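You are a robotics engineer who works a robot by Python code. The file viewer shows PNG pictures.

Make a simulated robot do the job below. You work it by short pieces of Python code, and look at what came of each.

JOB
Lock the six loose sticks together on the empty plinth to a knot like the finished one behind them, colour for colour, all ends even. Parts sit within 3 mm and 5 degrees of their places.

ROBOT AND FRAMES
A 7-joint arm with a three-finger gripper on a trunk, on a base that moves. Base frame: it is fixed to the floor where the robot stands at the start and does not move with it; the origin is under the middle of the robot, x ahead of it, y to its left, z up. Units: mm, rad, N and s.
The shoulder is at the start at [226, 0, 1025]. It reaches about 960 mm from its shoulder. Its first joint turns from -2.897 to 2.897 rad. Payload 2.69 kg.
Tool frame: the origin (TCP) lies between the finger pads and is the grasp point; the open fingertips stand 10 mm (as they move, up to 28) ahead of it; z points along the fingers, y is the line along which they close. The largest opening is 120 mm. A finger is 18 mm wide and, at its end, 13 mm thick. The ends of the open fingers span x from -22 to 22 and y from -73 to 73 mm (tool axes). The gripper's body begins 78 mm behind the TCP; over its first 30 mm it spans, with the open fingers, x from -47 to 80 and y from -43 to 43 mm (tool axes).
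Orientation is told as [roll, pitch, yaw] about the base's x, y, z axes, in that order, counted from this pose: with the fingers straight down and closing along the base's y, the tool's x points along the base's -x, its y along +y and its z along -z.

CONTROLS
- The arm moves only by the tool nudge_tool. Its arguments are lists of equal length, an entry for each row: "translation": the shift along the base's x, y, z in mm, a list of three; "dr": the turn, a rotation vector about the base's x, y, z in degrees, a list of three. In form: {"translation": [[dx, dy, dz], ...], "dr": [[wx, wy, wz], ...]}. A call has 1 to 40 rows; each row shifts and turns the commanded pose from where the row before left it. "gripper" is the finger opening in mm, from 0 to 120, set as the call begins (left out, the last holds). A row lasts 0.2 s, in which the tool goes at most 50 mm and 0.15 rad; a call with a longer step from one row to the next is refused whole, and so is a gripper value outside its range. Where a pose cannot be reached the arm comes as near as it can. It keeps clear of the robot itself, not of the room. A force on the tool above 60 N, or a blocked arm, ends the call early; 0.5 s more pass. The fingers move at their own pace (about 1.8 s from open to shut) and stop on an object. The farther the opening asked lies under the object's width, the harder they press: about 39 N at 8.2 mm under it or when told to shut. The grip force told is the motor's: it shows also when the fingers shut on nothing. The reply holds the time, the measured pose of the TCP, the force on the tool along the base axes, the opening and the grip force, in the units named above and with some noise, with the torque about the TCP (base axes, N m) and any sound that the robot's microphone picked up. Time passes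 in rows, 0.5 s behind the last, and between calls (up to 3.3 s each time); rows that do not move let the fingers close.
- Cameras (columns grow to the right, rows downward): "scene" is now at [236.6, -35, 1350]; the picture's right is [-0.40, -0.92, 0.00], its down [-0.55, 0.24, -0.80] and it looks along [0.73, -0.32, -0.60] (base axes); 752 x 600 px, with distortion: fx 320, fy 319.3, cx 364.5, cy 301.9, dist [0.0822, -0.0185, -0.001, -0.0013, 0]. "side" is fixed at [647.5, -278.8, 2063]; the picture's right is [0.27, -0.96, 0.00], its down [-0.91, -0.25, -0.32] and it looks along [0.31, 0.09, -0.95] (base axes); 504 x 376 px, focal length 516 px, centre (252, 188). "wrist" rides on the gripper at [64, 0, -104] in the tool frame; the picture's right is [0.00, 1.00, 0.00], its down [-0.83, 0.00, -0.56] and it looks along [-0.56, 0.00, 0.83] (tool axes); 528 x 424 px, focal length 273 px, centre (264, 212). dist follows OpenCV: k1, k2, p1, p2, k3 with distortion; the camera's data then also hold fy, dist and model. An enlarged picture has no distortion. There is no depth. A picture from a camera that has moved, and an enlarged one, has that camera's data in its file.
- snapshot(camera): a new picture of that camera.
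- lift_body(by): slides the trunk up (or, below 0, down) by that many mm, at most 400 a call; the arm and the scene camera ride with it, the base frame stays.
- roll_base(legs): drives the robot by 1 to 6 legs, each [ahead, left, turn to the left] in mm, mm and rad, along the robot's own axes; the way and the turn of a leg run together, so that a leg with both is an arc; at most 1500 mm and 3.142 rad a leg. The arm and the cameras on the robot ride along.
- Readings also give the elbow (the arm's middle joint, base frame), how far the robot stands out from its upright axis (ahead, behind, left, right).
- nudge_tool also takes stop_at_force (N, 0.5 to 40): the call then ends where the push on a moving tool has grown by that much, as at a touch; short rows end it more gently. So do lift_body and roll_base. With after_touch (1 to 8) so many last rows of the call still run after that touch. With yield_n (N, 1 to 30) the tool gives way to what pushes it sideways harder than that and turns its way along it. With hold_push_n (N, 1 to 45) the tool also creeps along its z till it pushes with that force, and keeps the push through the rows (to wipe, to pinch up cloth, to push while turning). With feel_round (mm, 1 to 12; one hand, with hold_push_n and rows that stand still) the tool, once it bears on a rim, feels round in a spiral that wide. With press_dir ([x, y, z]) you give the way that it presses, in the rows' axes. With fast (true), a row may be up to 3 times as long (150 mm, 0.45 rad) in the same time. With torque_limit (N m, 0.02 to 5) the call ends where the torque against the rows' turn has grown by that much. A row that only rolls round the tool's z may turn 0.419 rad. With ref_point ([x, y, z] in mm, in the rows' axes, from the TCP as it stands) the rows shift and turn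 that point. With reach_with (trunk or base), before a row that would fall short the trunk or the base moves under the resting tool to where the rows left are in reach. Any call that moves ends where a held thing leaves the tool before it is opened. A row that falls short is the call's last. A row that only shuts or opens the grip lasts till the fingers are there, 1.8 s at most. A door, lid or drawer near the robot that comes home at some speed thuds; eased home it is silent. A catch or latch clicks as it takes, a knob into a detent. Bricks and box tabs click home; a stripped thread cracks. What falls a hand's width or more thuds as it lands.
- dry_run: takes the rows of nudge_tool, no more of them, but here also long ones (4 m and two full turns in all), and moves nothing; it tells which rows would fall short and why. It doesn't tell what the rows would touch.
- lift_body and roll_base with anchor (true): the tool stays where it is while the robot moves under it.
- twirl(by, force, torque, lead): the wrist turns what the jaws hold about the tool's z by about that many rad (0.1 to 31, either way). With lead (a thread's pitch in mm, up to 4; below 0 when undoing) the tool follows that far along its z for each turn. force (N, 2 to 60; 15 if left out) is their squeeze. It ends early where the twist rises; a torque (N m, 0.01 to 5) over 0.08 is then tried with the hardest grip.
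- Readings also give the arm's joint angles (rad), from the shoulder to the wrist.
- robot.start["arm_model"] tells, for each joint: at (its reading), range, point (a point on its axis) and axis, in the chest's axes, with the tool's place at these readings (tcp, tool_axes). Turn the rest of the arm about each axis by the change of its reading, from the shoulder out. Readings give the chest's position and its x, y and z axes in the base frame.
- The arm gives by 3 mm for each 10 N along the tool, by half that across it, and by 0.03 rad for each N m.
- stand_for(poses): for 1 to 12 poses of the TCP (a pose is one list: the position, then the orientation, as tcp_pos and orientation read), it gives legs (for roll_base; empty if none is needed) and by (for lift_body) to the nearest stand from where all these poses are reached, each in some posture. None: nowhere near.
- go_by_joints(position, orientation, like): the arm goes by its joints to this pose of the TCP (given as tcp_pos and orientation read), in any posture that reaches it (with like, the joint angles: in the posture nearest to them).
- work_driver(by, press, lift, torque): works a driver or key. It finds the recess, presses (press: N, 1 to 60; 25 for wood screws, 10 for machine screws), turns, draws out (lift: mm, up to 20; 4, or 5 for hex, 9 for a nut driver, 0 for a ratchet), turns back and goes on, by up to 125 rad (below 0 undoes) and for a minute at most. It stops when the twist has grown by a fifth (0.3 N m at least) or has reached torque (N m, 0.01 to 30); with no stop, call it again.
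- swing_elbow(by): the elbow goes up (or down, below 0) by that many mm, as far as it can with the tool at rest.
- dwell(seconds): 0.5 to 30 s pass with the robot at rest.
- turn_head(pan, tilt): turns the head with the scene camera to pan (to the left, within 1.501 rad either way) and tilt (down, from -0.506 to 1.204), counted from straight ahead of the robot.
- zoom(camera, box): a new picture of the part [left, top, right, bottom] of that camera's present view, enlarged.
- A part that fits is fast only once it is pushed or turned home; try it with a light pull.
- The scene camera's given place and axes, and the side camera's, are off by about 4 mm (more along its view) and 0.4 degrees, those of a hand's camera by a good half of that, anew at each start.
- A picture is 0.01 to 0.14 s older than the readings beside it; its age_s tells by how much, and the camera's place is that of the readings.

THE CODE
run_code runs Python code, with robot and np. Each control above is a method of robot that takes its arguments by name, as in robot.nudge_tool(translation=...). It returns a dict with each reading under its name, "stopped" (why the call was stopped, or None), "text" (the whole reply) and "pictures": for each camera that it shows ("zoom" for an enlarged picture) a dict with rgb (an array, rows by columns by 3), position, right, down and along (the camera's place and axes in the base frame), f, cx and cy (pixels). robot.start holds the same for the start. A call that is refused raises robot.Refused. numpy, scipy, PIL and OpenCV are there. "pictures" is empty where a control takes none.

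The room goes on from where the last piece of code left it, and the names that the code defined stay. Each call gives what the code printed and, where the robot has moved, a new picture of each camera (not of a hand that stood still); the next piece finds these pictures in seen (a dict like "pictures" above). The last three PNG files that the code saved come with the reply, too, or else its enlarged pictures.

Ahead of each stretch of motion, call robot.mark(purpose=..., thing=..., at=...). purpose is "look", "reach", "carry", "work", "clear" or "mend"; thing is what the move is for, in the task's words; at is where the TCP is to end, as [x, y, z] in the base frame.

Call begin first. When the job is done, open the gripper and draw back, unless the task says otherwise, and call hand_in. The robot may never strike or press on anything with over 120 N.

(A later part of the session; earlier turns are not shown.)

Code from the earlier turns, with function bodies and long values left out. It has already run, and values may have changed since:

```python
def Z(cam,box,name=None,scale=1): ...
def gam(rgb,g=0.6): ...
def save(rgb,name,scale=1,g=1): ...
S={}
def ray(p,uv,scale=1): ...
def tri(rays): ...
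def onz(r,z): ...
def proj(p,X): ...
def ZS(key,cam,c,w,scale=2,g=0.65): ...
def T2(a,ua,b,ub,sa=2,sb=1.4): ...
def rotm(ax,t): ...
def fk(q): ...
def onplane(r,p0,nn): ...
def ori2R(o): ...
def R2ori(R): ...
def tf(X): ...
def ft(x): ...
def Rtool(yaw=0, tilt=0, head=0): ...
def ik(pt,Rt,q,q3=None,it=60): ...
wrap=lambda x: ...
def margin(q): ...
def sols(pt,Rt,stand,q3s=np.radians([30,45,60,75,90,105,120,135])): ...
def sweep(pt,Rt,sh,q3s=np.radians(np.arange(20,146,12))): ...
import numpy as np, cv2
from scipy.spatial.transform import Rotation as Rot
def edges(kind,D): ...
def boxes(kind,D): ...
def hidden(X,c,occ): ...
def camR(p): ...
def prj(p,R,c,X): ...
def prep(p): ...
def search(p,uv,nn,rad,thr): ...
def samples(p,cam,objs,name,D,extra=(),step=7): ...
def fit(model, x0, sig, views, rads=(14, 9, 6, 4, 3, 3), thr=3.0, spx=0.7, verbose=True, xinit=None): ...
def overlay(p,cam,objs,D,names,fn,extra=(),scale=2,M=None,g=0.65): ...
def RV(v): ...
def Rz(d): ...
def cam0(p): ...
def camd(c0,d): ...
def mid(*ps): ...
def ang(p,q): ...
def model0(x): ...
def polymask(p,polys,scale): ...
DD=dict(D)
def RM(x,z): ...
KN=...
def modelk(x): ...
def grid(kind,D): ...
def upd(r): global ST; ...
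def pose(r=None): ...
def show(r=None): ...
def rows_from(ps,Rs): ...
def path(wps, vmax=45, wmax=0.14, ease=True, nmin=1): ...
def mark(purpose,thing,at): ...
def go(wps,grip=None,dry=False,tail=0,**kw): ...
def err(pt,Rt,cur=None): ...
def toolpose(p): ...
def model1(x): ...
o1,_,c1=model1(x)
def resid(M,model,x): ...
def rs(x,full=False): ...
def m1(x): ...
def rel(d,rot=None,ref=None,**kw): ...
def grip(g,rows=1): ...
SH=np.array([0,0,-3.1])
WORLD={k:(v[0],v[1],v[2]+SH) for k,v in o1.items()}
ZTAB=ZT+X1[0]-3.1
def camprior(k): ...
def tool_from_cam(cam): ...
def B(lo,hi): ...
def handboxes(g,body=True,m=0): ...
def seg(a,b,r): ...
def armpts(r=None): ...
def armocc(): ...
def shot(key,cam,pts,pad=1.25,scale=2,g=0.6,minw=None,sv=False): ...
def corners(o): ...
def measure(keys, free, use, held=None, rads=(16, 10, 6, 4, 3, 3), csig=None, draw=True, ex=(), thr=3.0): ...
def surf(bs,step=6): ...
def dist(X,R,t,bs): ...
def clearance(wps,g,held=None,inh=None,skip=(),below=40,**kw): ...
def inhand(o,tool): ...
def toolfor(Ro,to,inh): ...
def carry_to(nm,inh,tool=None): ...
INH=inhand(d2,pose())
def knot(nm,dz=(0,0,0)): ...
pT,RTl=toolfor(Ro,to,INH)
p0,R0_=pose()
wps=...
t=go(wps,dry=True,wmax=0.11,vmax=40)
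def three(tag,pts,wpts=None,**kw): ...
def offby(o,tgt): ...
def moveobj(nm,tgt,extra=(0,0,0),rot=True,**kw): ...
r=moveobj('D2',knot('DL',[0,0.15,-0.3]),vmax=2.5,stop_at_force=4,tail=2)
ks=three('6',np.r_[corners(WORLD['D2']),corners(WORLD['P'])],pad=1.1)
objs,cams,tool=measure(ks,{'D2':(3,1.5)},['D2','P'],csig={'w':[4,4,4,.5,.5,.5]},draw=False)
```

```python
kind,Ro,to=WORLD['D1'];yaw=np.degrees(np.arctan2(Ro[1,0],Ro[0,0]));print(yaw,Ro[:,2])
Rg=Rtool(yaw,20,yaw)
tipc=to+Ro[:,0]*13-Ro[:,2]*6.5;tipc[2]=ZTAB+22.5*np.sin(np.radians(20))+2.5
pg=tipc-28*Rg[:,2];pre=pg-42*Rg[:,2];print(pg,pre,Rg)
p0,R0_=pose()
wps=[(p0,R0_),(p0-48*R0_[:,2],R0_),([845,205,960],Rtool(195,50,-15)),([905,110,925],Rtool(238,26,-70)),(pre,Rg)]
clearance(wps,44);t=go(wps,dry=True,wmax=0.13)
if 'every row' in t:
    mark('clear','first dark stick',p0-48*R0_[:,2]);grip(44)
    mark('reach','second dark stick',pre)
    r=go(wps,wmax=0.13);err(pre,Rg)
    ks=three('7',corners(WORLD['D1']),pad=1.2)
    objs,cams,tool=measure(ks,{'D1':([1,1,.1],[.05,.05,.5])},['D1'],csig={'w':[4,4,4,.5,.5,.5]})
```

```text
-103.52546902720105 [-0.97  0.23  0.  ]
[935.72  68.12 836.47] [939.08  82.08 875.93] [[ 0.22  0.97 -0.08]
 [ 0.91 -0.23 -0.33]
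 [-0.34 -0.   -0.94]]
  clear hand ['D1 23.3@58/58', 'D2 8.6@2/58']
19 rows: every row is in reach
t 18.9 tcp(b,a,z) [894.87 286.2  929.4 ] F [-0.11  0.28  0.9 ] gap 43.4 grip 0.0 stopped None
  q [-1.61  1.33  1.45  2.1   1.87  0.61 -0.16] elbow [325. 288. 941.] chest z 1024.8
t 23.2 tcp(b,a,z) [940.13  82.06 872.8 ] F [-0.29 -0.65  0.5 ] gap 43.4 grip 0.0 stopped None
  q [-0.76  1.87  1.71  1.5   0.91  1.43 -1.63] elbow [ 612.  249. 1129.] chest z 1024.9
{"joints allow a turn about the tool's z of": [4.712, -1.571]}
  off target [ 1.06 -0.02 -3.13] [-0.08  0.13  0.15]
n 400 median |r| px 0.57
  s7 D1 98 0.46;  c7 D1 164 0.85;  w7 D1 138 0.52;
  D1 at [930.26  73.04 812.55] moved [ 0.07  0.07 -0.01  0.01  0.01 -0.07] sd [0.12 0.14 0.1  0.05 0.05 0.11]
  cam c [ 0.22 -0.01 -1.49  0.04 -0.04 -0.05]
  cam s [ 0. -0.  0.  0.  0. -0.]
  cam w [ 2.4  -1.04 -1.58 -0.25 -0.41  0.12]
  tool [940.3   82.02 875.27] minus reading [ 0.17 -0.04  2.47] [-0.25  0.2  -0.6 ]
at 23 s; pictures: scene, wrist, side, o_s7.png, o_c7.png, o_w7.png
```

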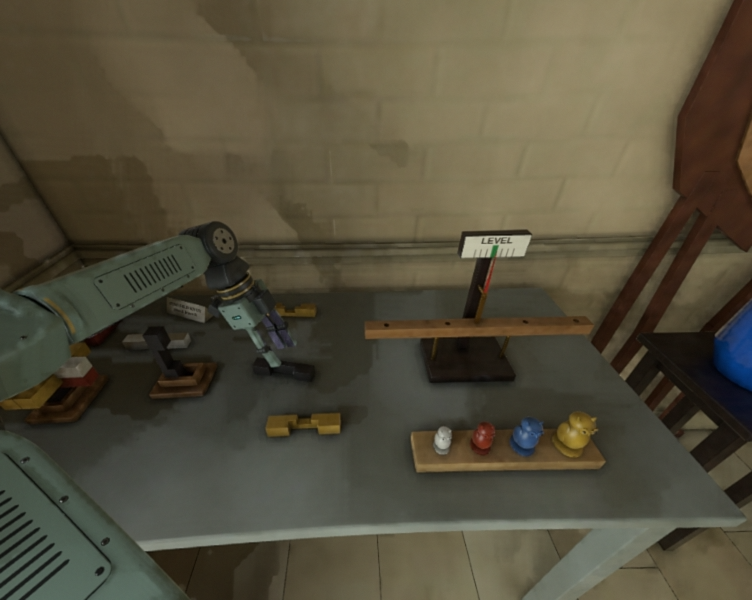

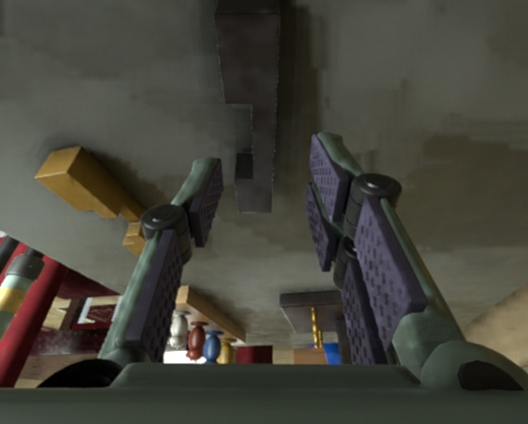

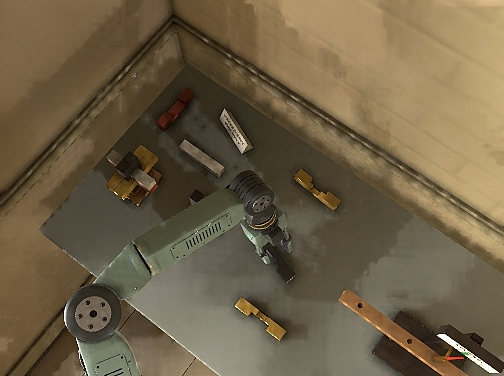

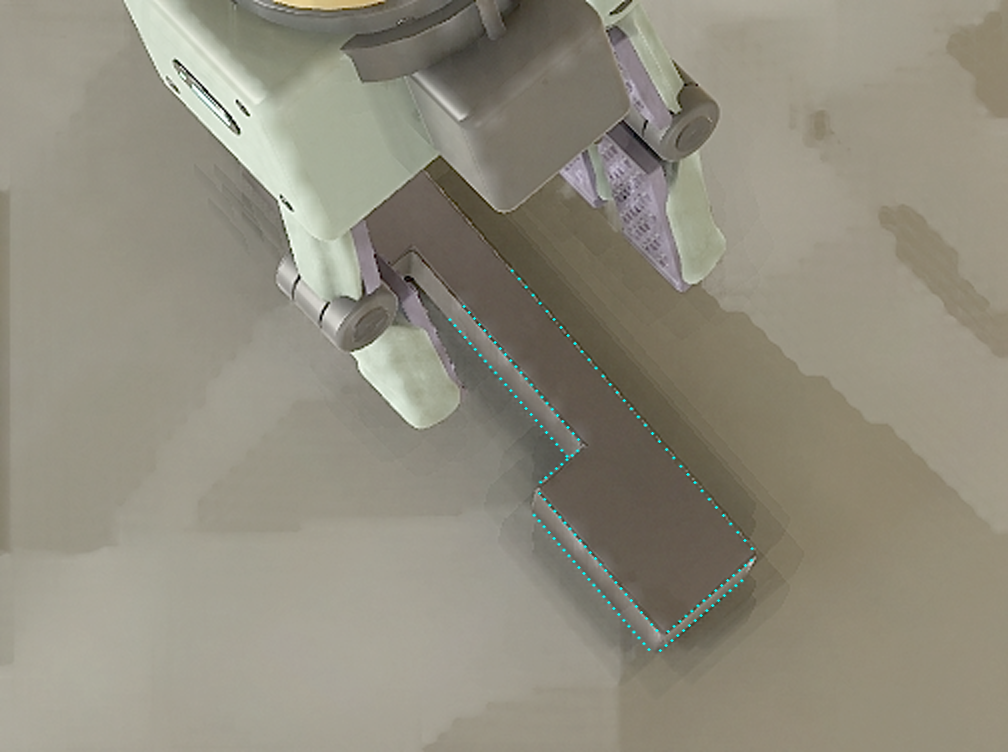

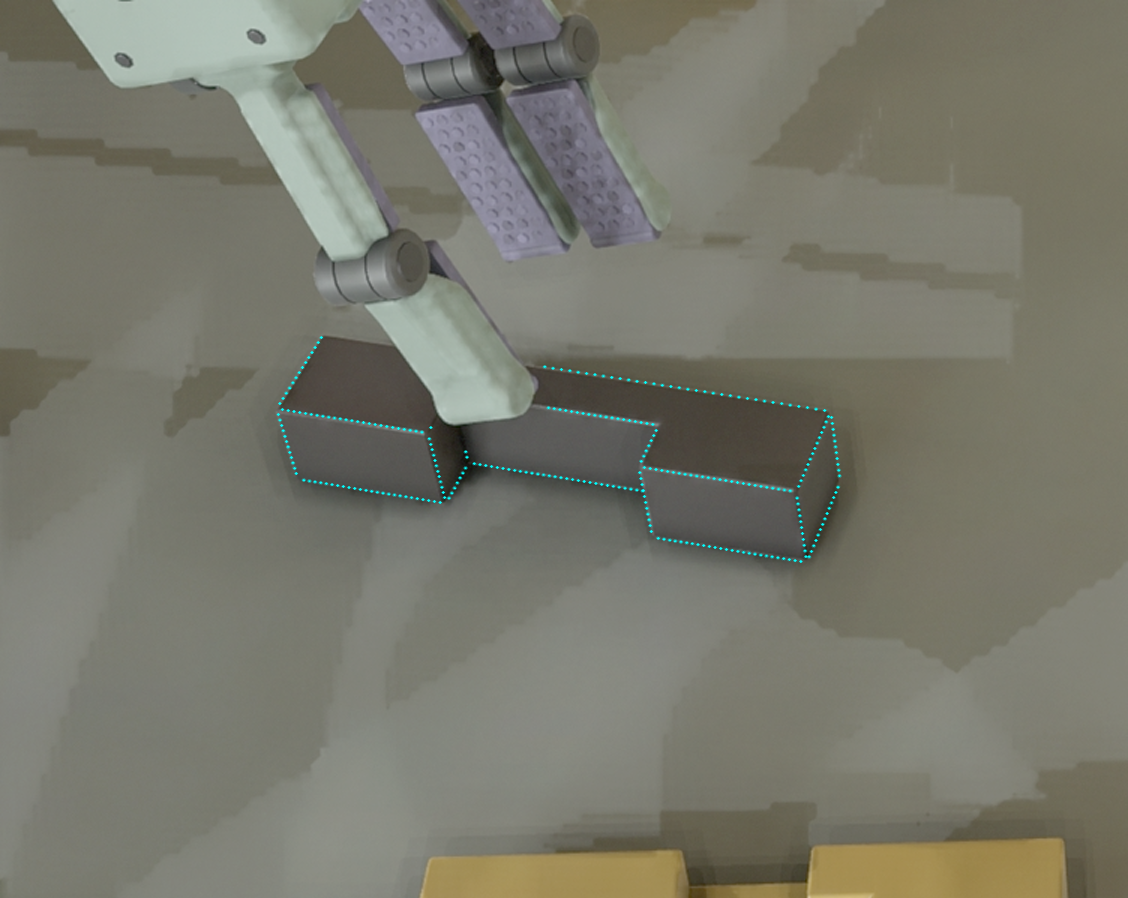

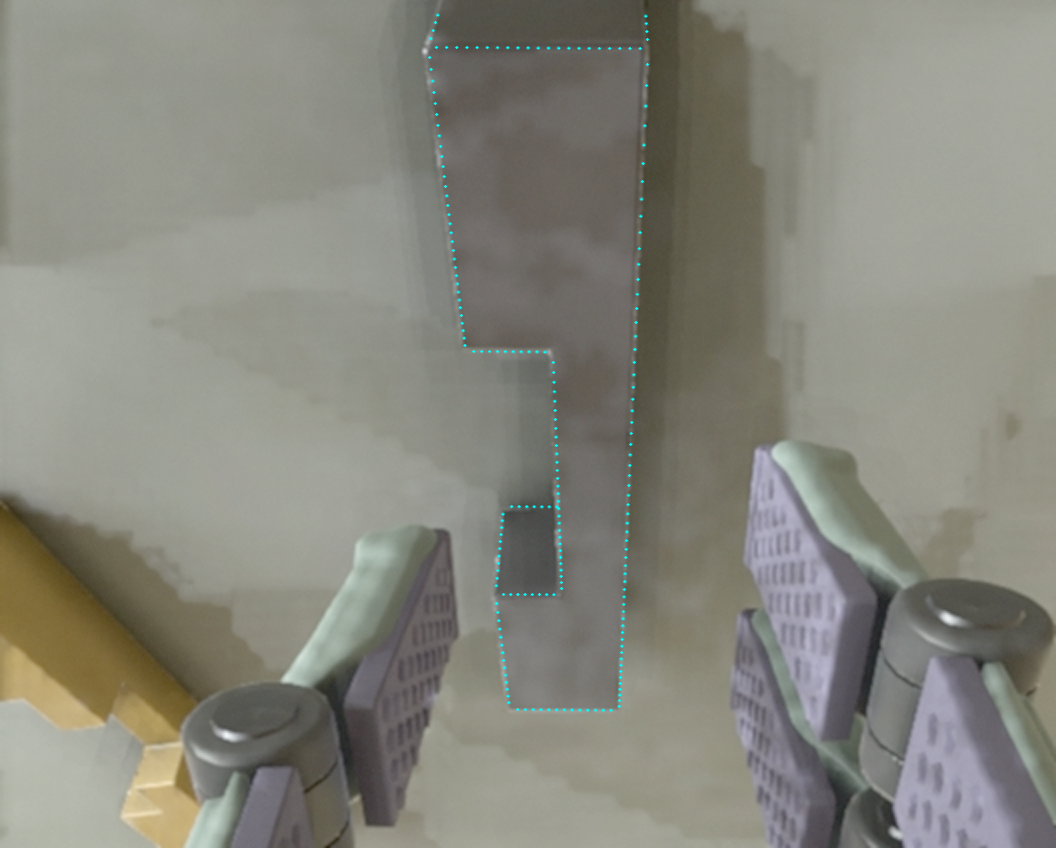

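```python
def totool(pg,Rg,tool,frac=1.0,**kw):
    d=pg-tool[0];w=frac*np.degrees(Rot.from_matrix(Rg@tool[1].T).as_rotvec());print('  step',d,w);return rel(d,rot=w,**kw)
mark('reach','second dark stick',pg)
r=totool(pg+[0,0,-0.3],Rg,tool,0.7,vmax=12,stop_at_force=4)
if not r['stopped']:
    grip(3)
ks=three('8',corners(WORLD['D1']),pad=1.2)
objs,cams,tool=measure(ks,{'D1':([1,1,.3],[.3,.3,1])},['D1'],csig={'w':[4,4,4,.5,.5,.5]})
WORLD['D1']=objs['D1'];INH=inhand(objs['D1'],tool);print(INH)
```

```text
step [ -4.59 -13.9  -39.1 ] [ 0.23 -0.23  0.31]
t 25.4 tcp(b,a,z) [934.29  67.72 835.4 ] F [0.49 0.4  0.4 ] gap 43.4 grip 0.0 stopped None
  q [-0.76  1.83  1.76  1.57  0.95  1.35 -1.66] elbow [ 613.  248. 1111.] chest z 1024.9
{"joints allow a turn about the tool's z of": [4.712, -1.571]}
t 26.5 tcp(b,a,z) [934.42  67.66 835.  ] F [-0.56 -0.22  0.4 ] gap 13.0 grip 31.8 stopped None
  q [-0.76  1.83  1.76  1.57  0.95  1.35 -1.66] elbow [ 613.  248. 1111.] chest z 1024.9
n 280 median |r| px 0.53
  s8 D1 60 0.52;  c8 D1 139 0.77;  w8 D1 81 0.35;
  D1 at [929.99  73.08 812.45] moved [-0.2   0.11 -0.11  0.24  0.21  0.09] sd [0.16 0.14 0.29 0.16 0.21 0.15]
  cam c [ 0.32 -0.05 -1.52  0.02 -0.03 -0.03]
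  cam s [ 0. -0.  0.  0.  0. -0.]
  cam w [ 2.26 -0.52 -0.11 -0.11 -0.03  0.04]
  tool [935.43  66.5  835.14] minus reading [ 1.01 -1.16  0.14] [0.06 0.19 0.03]
(array([[-0.94, -0.34,  0.  ],
       [-0.  ,  0.  , -1.  ],
       [ 0.34, -0.94, -0.  ]]), array([12.55, -6.75, 19.6 ]))
at 27 s; pictures: scene, wrist, side, o_s8.png, o_c8.png, o_w8.png
```

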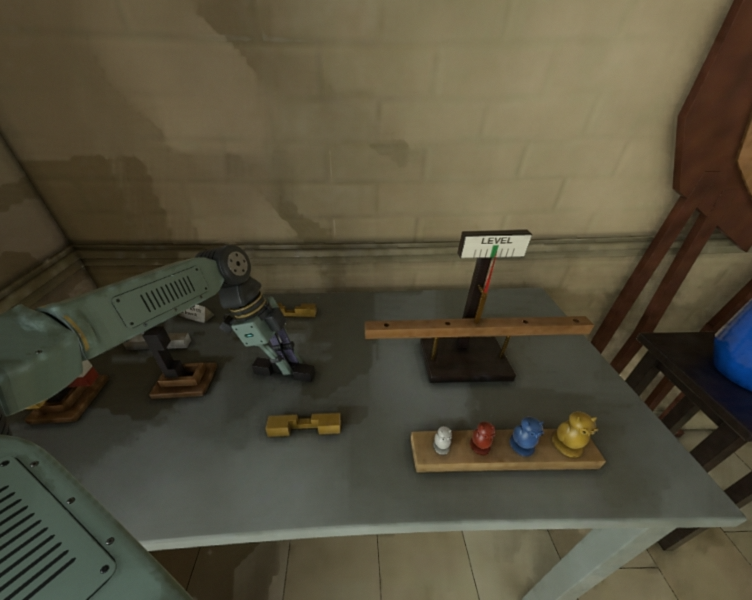

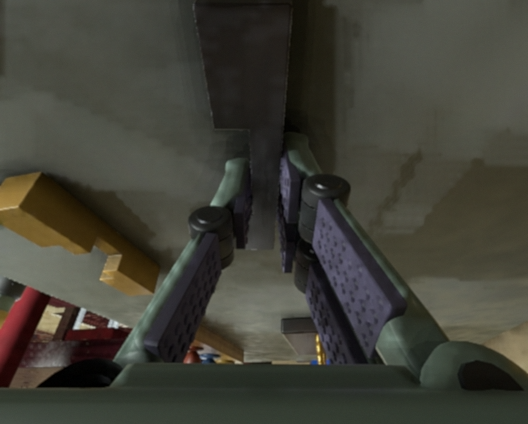

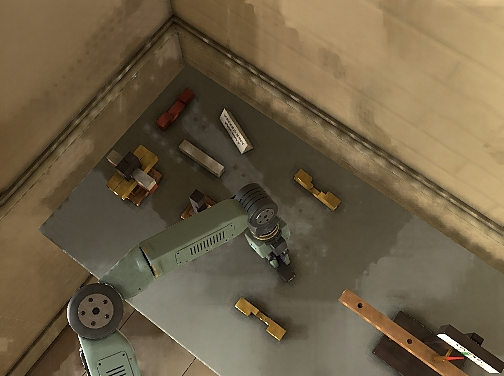

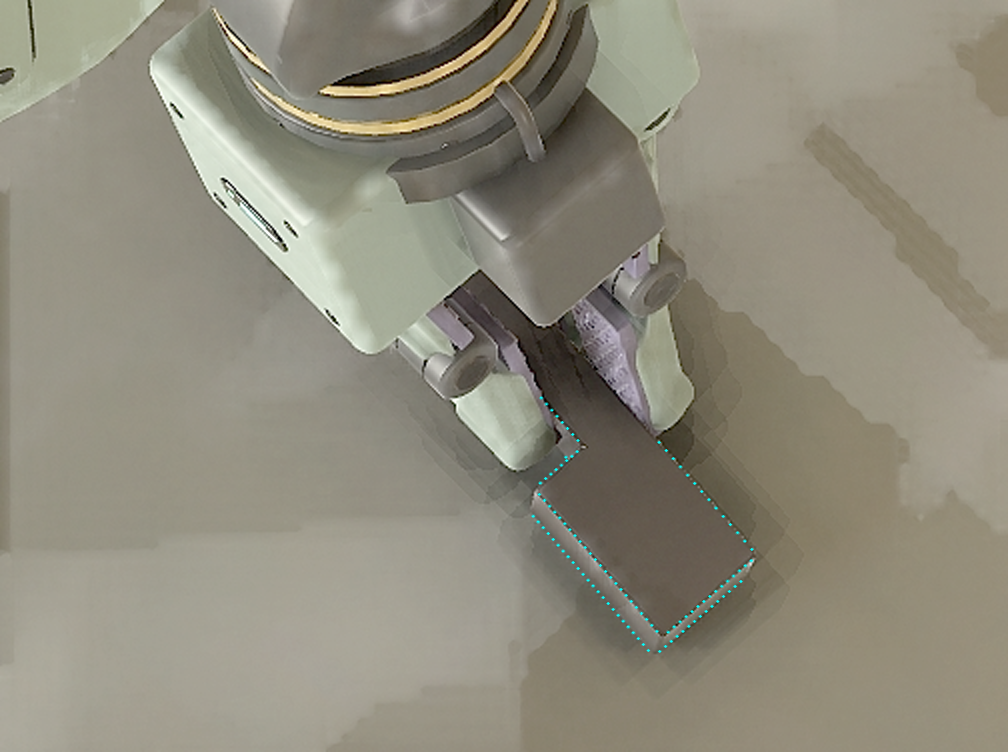

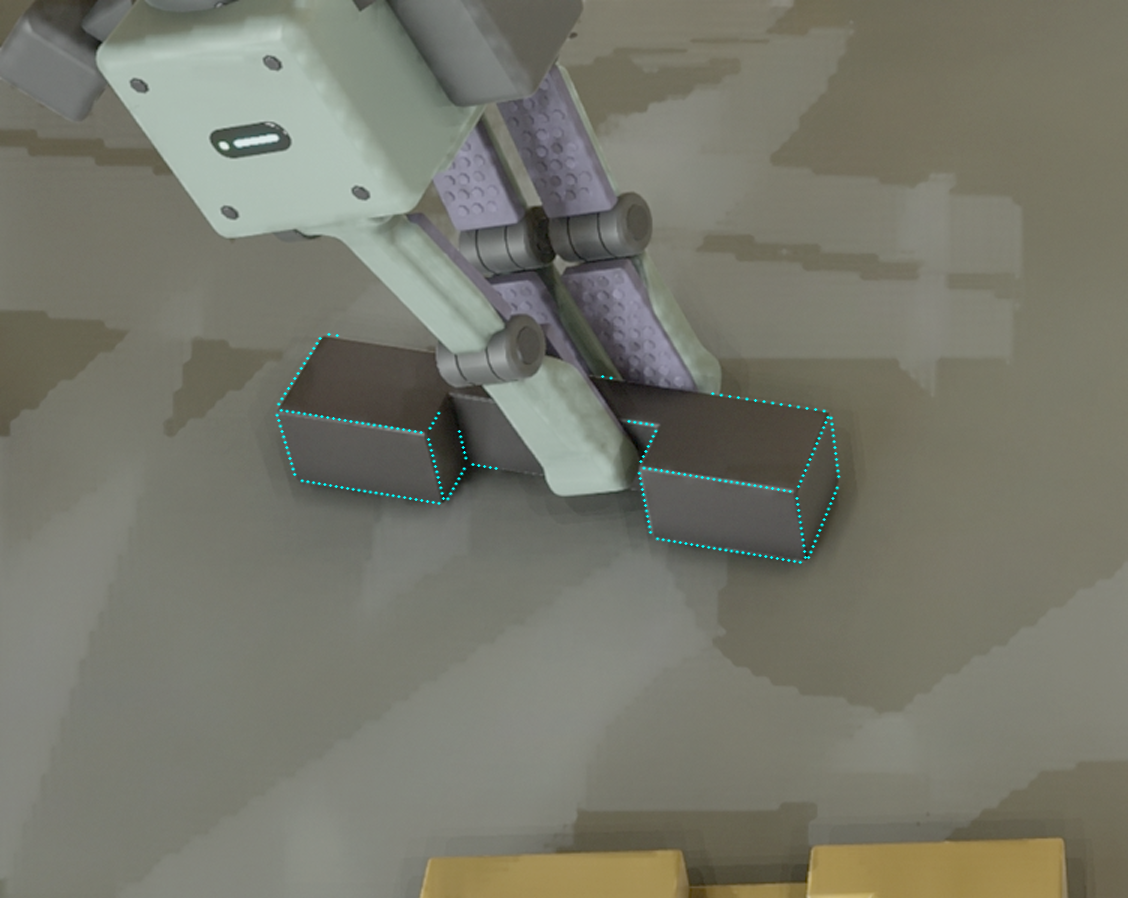

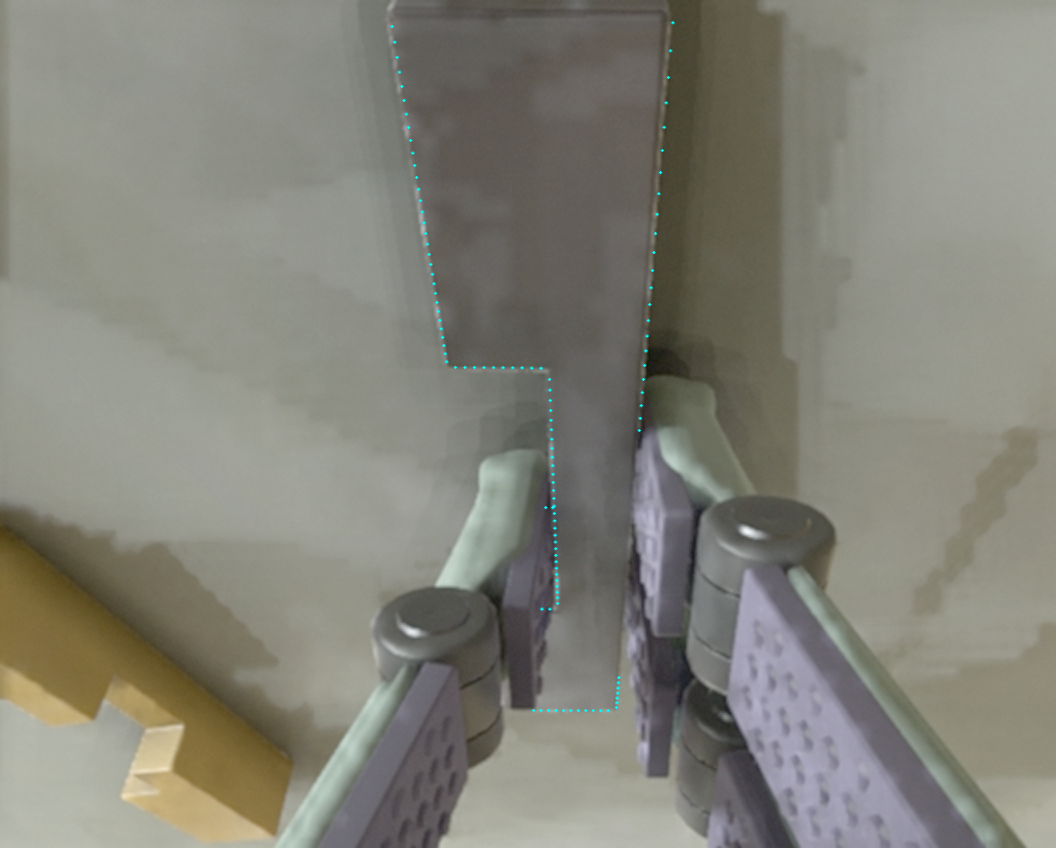

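```python
KN['DR']=('notch',RM([0,0,-1],[0,1,0]),[0,-13,0])
INH=(inhand(objs['D1'],pose())[0],INH[1])
Ro,to=knot('DR',[0,-6,18+7]);pT,RTl=toolfor(Ro,to,INH);print(pT,RTl)
p0,R0_=pose()
wps=[(p0,R0_),(p0+[0,6,32],R0_),([905,130,915],Rtool(225,32,-50)),(pT+[-3,-42,12],Rtool(184,65,-3)),(pT,RTl)]
clearance(wps,13,'D1',INH);t=go(wps,dry=True,wmax=0.11,vmax=40)
```

```text
[895.94 246.95 898.85] [[ 0.34 -0.01  0.94]
 [-0.   -1.   -0.01]
 [ 0.94  0.   -0.34]]
  clear hand ['D2 2.0@58/58', 'P 36.3@58/58', 'room 1.0@0/58']
  clear held ['D2 7.0@58/58', 'P 7.0@58/58', 'room -0.6@0/58', 'plinthbase 25.0@58/58']
22 rows: every row is in reach
at 27 s; pictures: scene, wrist, side
```

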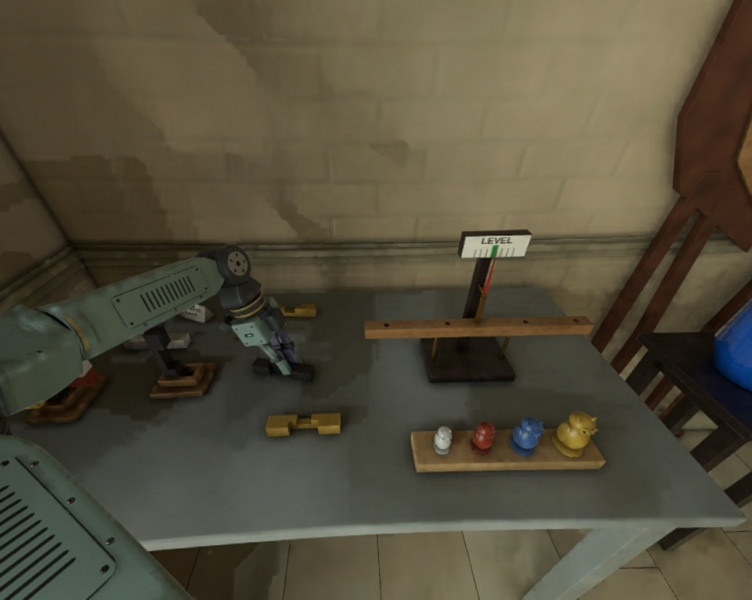

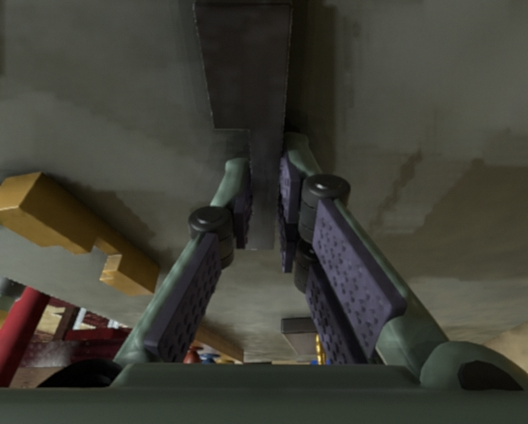

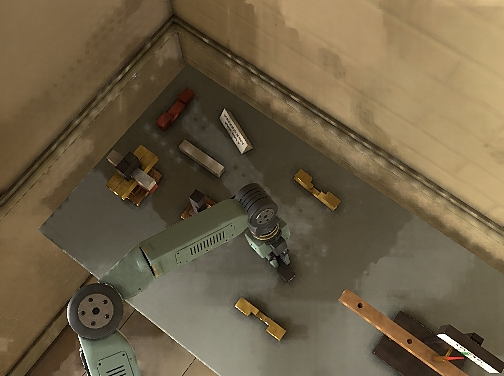

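```python
Ro,to=knot('DR',[0,-9,18+6]);pT,RTl=toolfor(Ro,to,INH)
wps=[(p0,R0_),(p0+[0,6,32],R0_),([905,130,915],Rtool(225,32,-50)),(pT+[-3,-42,12],Rtool(184,65,-3)),(pT,RTl)]
mark('carry','second dark stick',pT)
r=go(wps,wmax=0.11,vmax=40);err(pT,RTl)
carry_to('D1',INH)
ks=three('9',np.r_[corners(WORLD['D1']),corners(WORLD['D2']),corners(WORLD['P'])],pad=1.1)
objs,cams,tool=measure(ks,{'D1':(3,1.5),'D2':(.5,.3)},['D1','D2','P'],csig={'w':[4,4,4,.5,.5,.5]})
print(offby(objs['D1'],knot('DR')),offby(objs['D2'],knot('DL')))
```

```text
t 31.4 tcp(b,a,z) [896.73 243.96 898.6 ] F [ 0.19 -0.78  0.  ] gap 13.0 grip 31.7 stopped None
  q [-1.62  1.48  1.67  2.2   2.26  0.38 -0.61] elbow [318. 294. 995.] chest z 1030.3
{"joints allow a turn about the tool's z of": [4.363, -3.142]}
  off target [0.8  0.01 0.75] [-0.32 -0.03 -0.15]
n 572 median |r| px 0.38
  s9 D1 64 0.32;  s9 D2 71 0.22;  s9 P 27 0.22;  c9 D1 98 0.63;  c9 D2 14 0.14;  c9 P 45 0.27;  w9 D1 100 0.50;  w9 D2 127 0.36;  w9 P 26 0.54;
  D1 at [919.49 250.33 901.98] moved [-0.03 -0.17 -1.65  0.3   0.05 -1.01] sd [0.12 0.12 0.24 0.08 0.08 0.25]
  D2 at [919.03 285.29 878.8 ] moved [ 0.29 -0.52 -0.32  0.64 -0.18  0.09] sd [0.13 0.13 0.25 0.09 0.11 0.2 ]
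  cam c [ 0.51 -0.24 -0.88  0.02 -0.01 -0.  ]
  cam s [-0.01  0.   -0.   -0.   -0.    0.  ]
  cam w [ 0.95 -1.16 -1.22  0.63 -0.07  0.63]
  tool [895.99 243.97 897.62] minus reading [-0.74  0.01 -0.98] [ 0.49 -0.64 -0.39]
(array([ -0.76,   9.2 , -23.07]), array([ 0.02, -0.03,  1.16])) (array([-0.23,  0.23,  0.11]), array([-0.51,  0.26,  0.03]))
at 31 s; pictures: scene, wrist, side, o_s9.png, o_c9.png, o_w9.png
```

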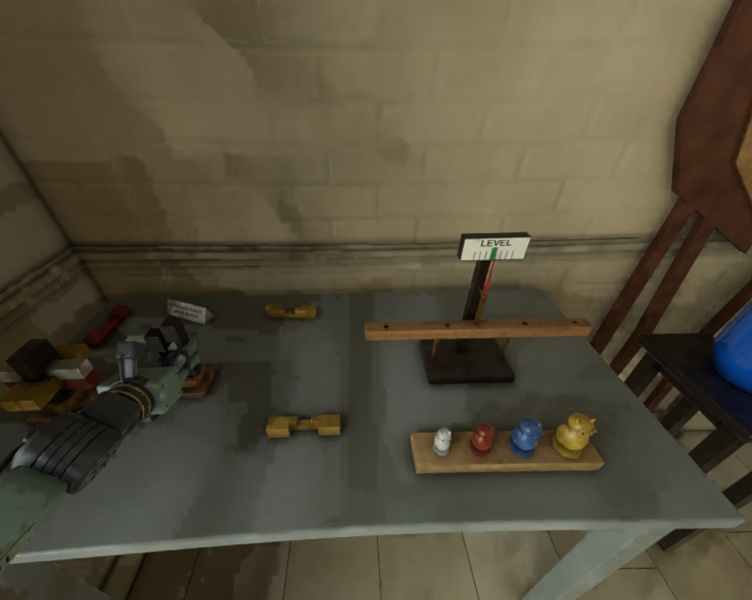

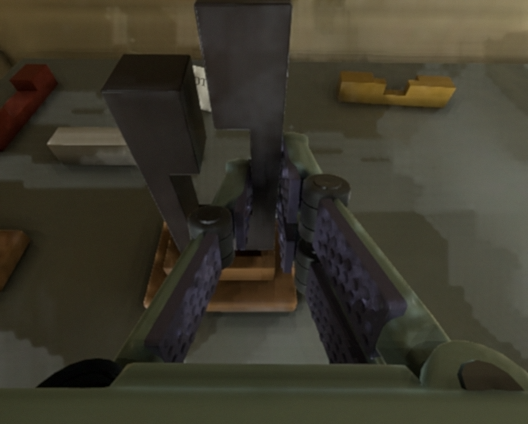

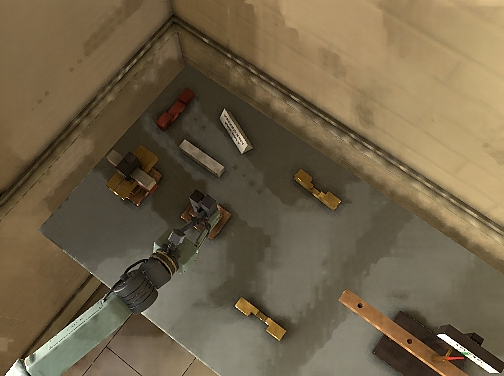

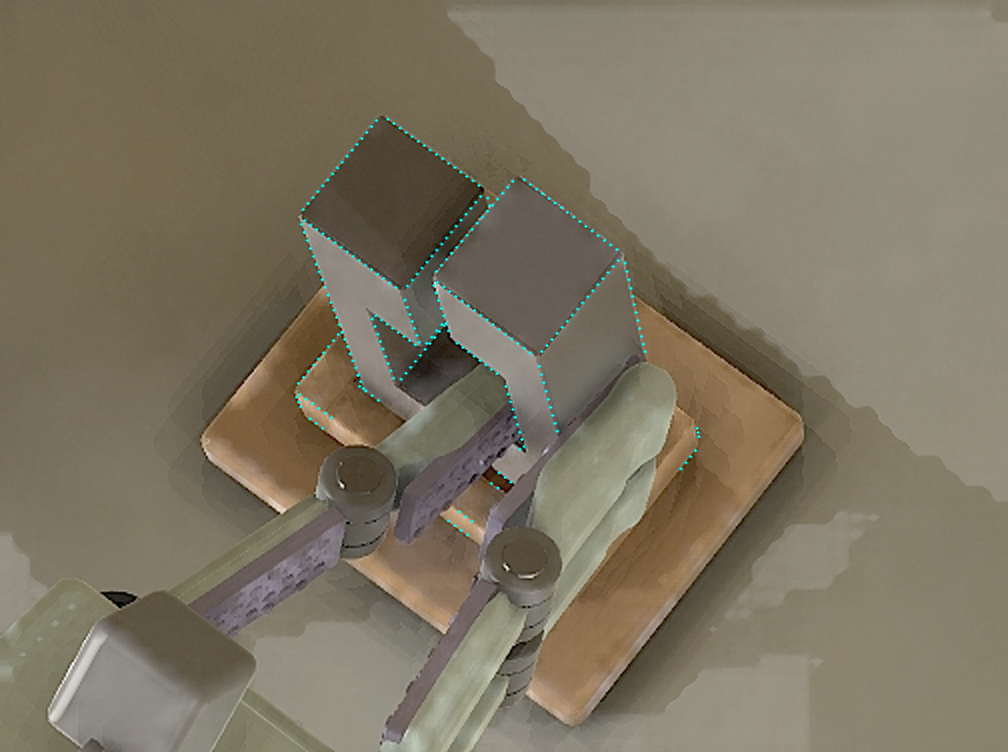

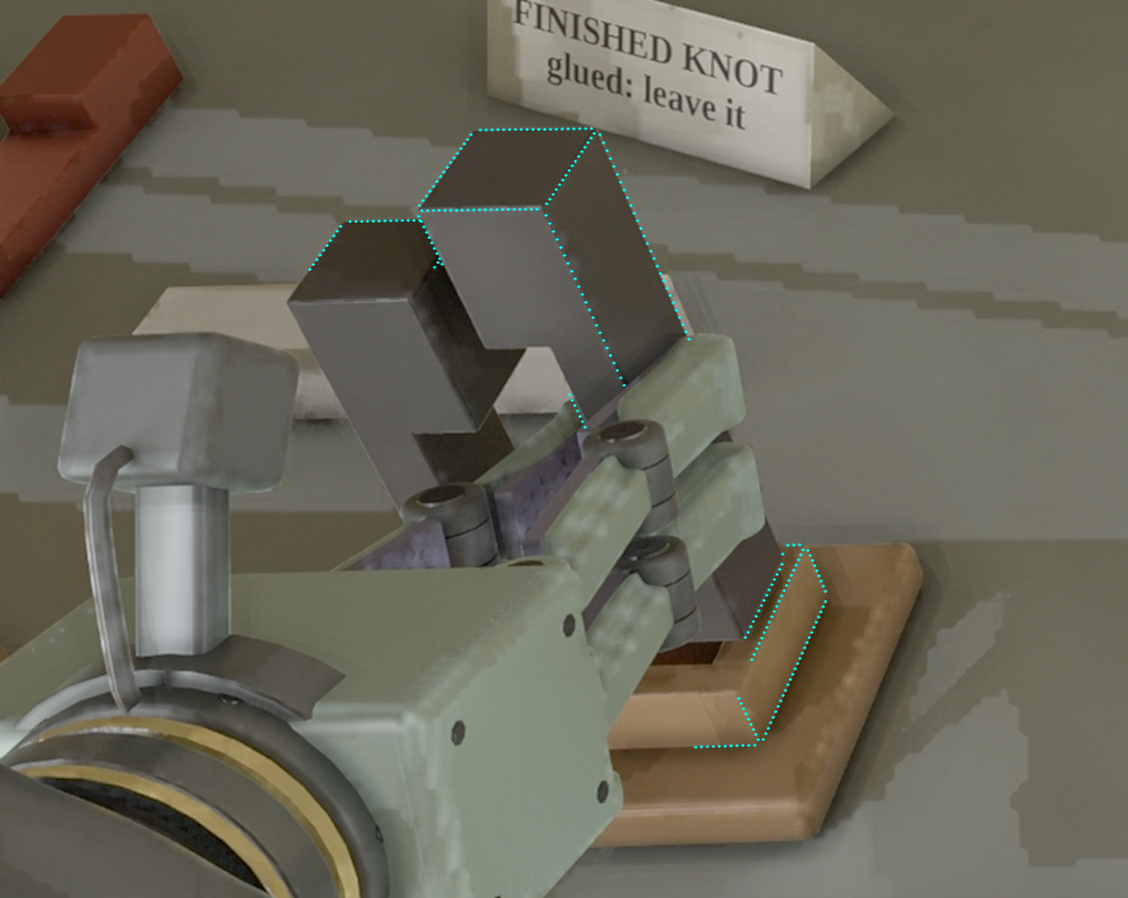

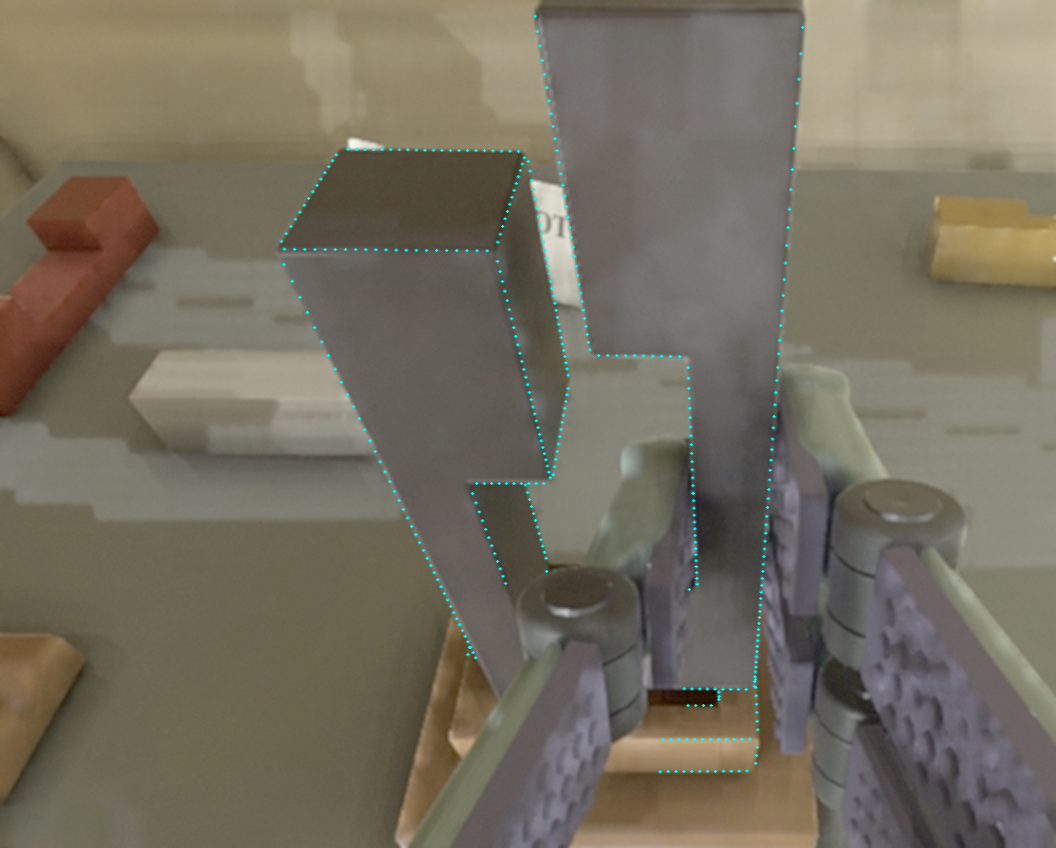

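```python
WORLD['D1']=objs['D1']
FK=[k for k in WORLD if k.startswith('F')]
shot('w9r','wrist',np.r_[corners(WORLD['R']),corners(WORLD['W'])],pad=1.1);shot('w9y','wrist',corners(WORLD['Y1']))
shot('c9k','scene',np.concatenate([corners(WORLD[k]) for k in FK]),pad=1.1);shot('c9y','scene',np.r_[corners(WORLD['Y1'])]);shot('c9z','scene',np.r_[corners(WORLD['Y2'])]);shot('c9r','scene',np.r_[corners(WORLD['R'])])
def handboxes(g,body=True,m=0):
    zt=28 if g<70 else 28-18*((g-50)/70)**2;h=g/2;bs=[]
    for sg,xs in [(-1,[(-9.5,9.5)]),(1,[(3.5,22.5),(-22.5,-3.5)])]:
        for x0,x1 in xs:
            for y0,y1,z0,z1 in [(h+0.3,h+14+m,zt-28,zt+m),(h+0.3,h+17+m,zt-49,zt-28),(h+3,h+23+m,zt-62,zt-42),(min(h+3,22),max(h+20,40)+m,-80,zt-60)]:
                bs.append(B([x0-m,min(sg*y0,sg*y1),z0],[x1+m,max(sg*y0,sg*y1),z1]))
    if body: bs+=[B([-28,-43-m,-150],[28+m,43+m,-78]),B([-48,-18,-150],[-28,18,-78]),B([28,-16-m,-135],[82+m,16+m,-88]),B([-45,-45,-280],[45,45,-150])]
    return bs
tp,tR=tool
hw=[(tR,tp,handboxes(13,False))];hf=[(tR,tp,handboxes(13,True,2))]+armocc()
VB=[('s_d1','s',['D1o'],()),('s_y1','s',['Y1'],()),('s_y2','s',['Y2'],()),('s_r','s',['R'],()),('s_w','s',['W'],()),('s_pl','s',['P'],()),('s_d2','s',['D2o'],()),('s_k','s',FK,()),('s9','s',['D2','D1'],hf),
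('c_a','c0',['D1o','Y1'],()),('c_pl','c0',['P','W'],()),('c_y2','c0',['Y2'],()),('c_k','c0',FK+['R'],()),
('c2_pl','c1',['P','W'],()),('c2_w','c1',['W','R'],()),
('c9','c9',['D1','D2','P'],hf),('c9k','c9',FK,hf),('c9y','c9',['Y1'],hf),('c9z','c9',['Y2'],hf),('c9r','c9',['R'],hf),
('w1','w1',['D2o'],()),('w1_d1','w1',['D1o'],()),('w9','w9',['D1','D2','P'],hw),('w9r','w9',['R','W'],hw),('w9y','w9',['Y1'],hw)]
W0=dict(WORLD);W0['D1o']=(o1['D1'][0],o1['D1'][1],o1['D1'][2]+SH);W0['D2o']=(o1['D2'][0],o1['D2'][1],o1['D2'][2]+SH);W0['D2']=('notch',)+knot('DL')
flat=['D1o','D2o','R','W','Y1','Y2'];grp=['c0','c1','c9','w1','w9']
PR={k:cam0(S[k]) for k,_,_,_ in VB}
def modelB(x):
    ob={};o=0
    for nm in flat+['P','D2']:
        kind,R,t=W0[nm];ob[nm]=(kind,Rz(x[o+2])@R,t+[x[o],x[o+1],0]);o+=3
    for nm in ('P','D2'): ob[nm][2][2]+=x[o]
    o+=1
    kind,R,t=W0['D1'];ob['D1']=(kind,RV(x[o+3:o+6])@R,t+x[o:o+3]);o+=6
    ck_=W0['FP'][2];Rk=Rz(x[o+3]);dk_=x[o:o+3];o+=4
    for nm in FK:
        kind,R,t=W0[nm];ob[nm]=(kind,Rk@R,ck_+dk_+Rk@(t-ck_)+x[o:o+3]);o+=3
    D=dict(DD);D['W']+=x[o];D['L']+=x[o+1];D['NL']+=x[o+2];D['NN']+=x[o+3];D['ND']+=x[o+4];o+=5
    mt={'s':x[o:o+6],'c':x[o+6:o+12],'w':x[o+12:o+18]};o+=18
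    cams={}
    for k,g,_,_ in VB:
        d=mt[g[0]].copy()
        if g!='s': j=o+6*grp.index(g);d=d+x[j:j+6]
        cams[k]=camd(PR[k],d)
    return ob,D,cams
sig=[3,3,1]*8+[.5]+[2,2,2,1,1,1]+[3,3,1,.5]+[.3]*21+[.2,.3,.3,.3,.2]+[2.5,2.5,4,.25,.25,.25]*2+[1.5,1.5,2.5,.2,.2,.2]+[.8,.8,.8,.06,.06,.06]*3+[.8,.8,.8,.15,.15,.15]*2
xi=np.zeros(len(sig));o=24+1+6+4+21+5
def cdiff(k,cam): R0_,t0=PR[k];return np.r_[R0_.T@(cam[1]-t0),np.degrees(Rot.from_matrix(R0_.T@cam[0]).as_rotvec())]
xi[o:o+6]=cdiff('s9',cams['s9']);xi[o+6:o+12]=cdiff('c_a',camprior('c_a'));xi[o+12:o+18]=cdiff('w1',camprior('w1'))
xi[o+18+12:o+18+18]=cdiff('c9',cams['c9'])-xi[o+6:o+12];xi[o+18+24:o+18+30]=cdiff('w9',cams['w9'])-xi[o+12:o+18]
# things that were not there at a picture's time must not hide anything
_samples=samples
def samples(p,cam,objs,name,D,extra=(),step=7):
    if 'only' in p: objs={k:v for k,v in objs.items() if k in p['only']}
    return _samples(p,cam,objs,name,D,extra,step)
for k,g,nm,ex in VB:
    S[k]['only']=[q for q in W0 if q not in (('D1o','D2o') if (g in('c9','w9') or k=='s9') else ('D1','D2'))]
xB,sd,M=fit(modelB,np.zeros(len(sig)),sig,[(S[k],k,nm,ex) for k,g,nm,ex in VB],rads=(14,8,5,4,3),xinit=xi)
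oB,DB,cB=modelB(xB);resid(M,modelB,xB)
print(xB[o:].reshape(-1,6));print(sd[o:o+18].reshape(-1,6));print({k:round(float(v),2) for k,v in DB.items()})
for k in flat+['P','D2','D1']: print(k,oB[k][2],np.degrees(Rot.from_matrix(oB[k][1]@W0[k][1].T).as_rotvec()))
```

```text
n 6562 median |r| px 0.35
  s_d1 D1o 175 0.57;  s_y1 Y1 175 0.16;  s_y2 Y2 179 0.49;  s_r R 173 0.30;  s_w W 150 0.22;  s_pl P 190 0.17;  s_d2 D2o 131 0.52;  s_k FDL 63 0.55;  s_k FDR 55 0.71;  s_k FR 64 0.32;  s_k FW 114 0.33;  s_k FYN 143 0.15;  s_k FYF 84 0.19;  s_k FP 40 0.23;  s9 D2 72 0.34;  s9 D1 64 0.36;  c_a D1o 156 0.61;  c_a Y1 132 0.17;  c_pl P 163 0.15;  c_pl W 137 0.22;  c_y2 Y2 84 0.46;  c_k FDL 88 0.45;  c_k FDR 64 0.46;  c_k FR 72 0.33;  c_k FW 123 0.24;  c_k FYN 103 0.34;  c_k FYF 69 0.19;  c_k FP 85 0.45;  c_k R 88 0.37;  c2_pl P 229 0.42;  c2_pl W 181 0.22;  c2_w W 179 0.22;  c2_w R 177 0.62;  c9 D1 112 0.31;  c9 D2 58 0.68;  c9 P 46 0.18;  c9k FDL 123 0.68;  c9k FDR 89 0.55;  c9k FR 71 0.19;  c9k FW 150 0.36;  c9k FYN 124 0.31;  c9k FYF 117 0.45;  c9y Y1 171 0.20;  c9z Y2 282 0.53;  c9r R 181 0.59;  w1 D2o 173 0.73;  w1_d1 D1o 169 0.33;  w9 D1 116 0.40;  w9 D2 128 0.53;  w9 P 27 0.47;  w9r R 105 0.52;  w9r W 89 0.23;  w9y Y1 229 0.25;
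[[-1.86  1.09 -0.93 -0.09  0.17  0.1 ]
 [ 1.09  1.63 -2.68  0.15  0.01 -0.21]
 [-1.29 -0.59  2.13 -0.11 -0.01 -0.17]
 [-0.2   0.44 -0.11 -0.01 -0.02 -0.  ]
 [ 0.06 -0.12 -0.07  0.01  0.03 -0.01]
 [ 0.25 -0.15  0.08  0.01 -0.01  0.  ]
 [ 0.39 -0.67 -0.12 -0.05  0.02  0.01]
 [-0.75  0.51  0.34 -0.01 -0.02 -0.11]]
[[0.97 1.01 0.88 0.04 0.04 0.07]
 [1.06 0.63 0.84 0.04 0.07 0.06]
 [0.83 0.65 0.61 0.1  0.1  0.1 ]]
{'W': 25.04, 'L': 130.15, 'NL': 53.17, 'ND': 13.03, 'NN': 26.86, 'SB': 26.9, 'SA': 52.9, 'OB': 44.28, 'OA': 70.53, 'H': 18.21}
D1o [930.04  72.16 812.56] [0. 0. 0.]
D2o [ 950.48 -134.12  812.56] [-0.  0. -0.]
R [1103.52  521.16  812.56] [ 0.    0.   -0.12]
W [1033.24  375.8   812.56] [0.   0.   0.04]
Y1 [1140.79   86.04  812.56] [0.   0.   0.02]
Y2 [795.84  13.5  812.56] [ 0.   0.  -0.1]
P [918.85 272.4  831.62] [ 0.    0.   -0.05]
D2 [919.04 285.47 878.72] [ 0.    0.   -0.28]
D1 [919.67 250.62 901.8 ] [-0.28  0.07 -0.25]
at 31 s; pictures: 122_zoom.png, 124_zoom.png, 126_zoom.png
```

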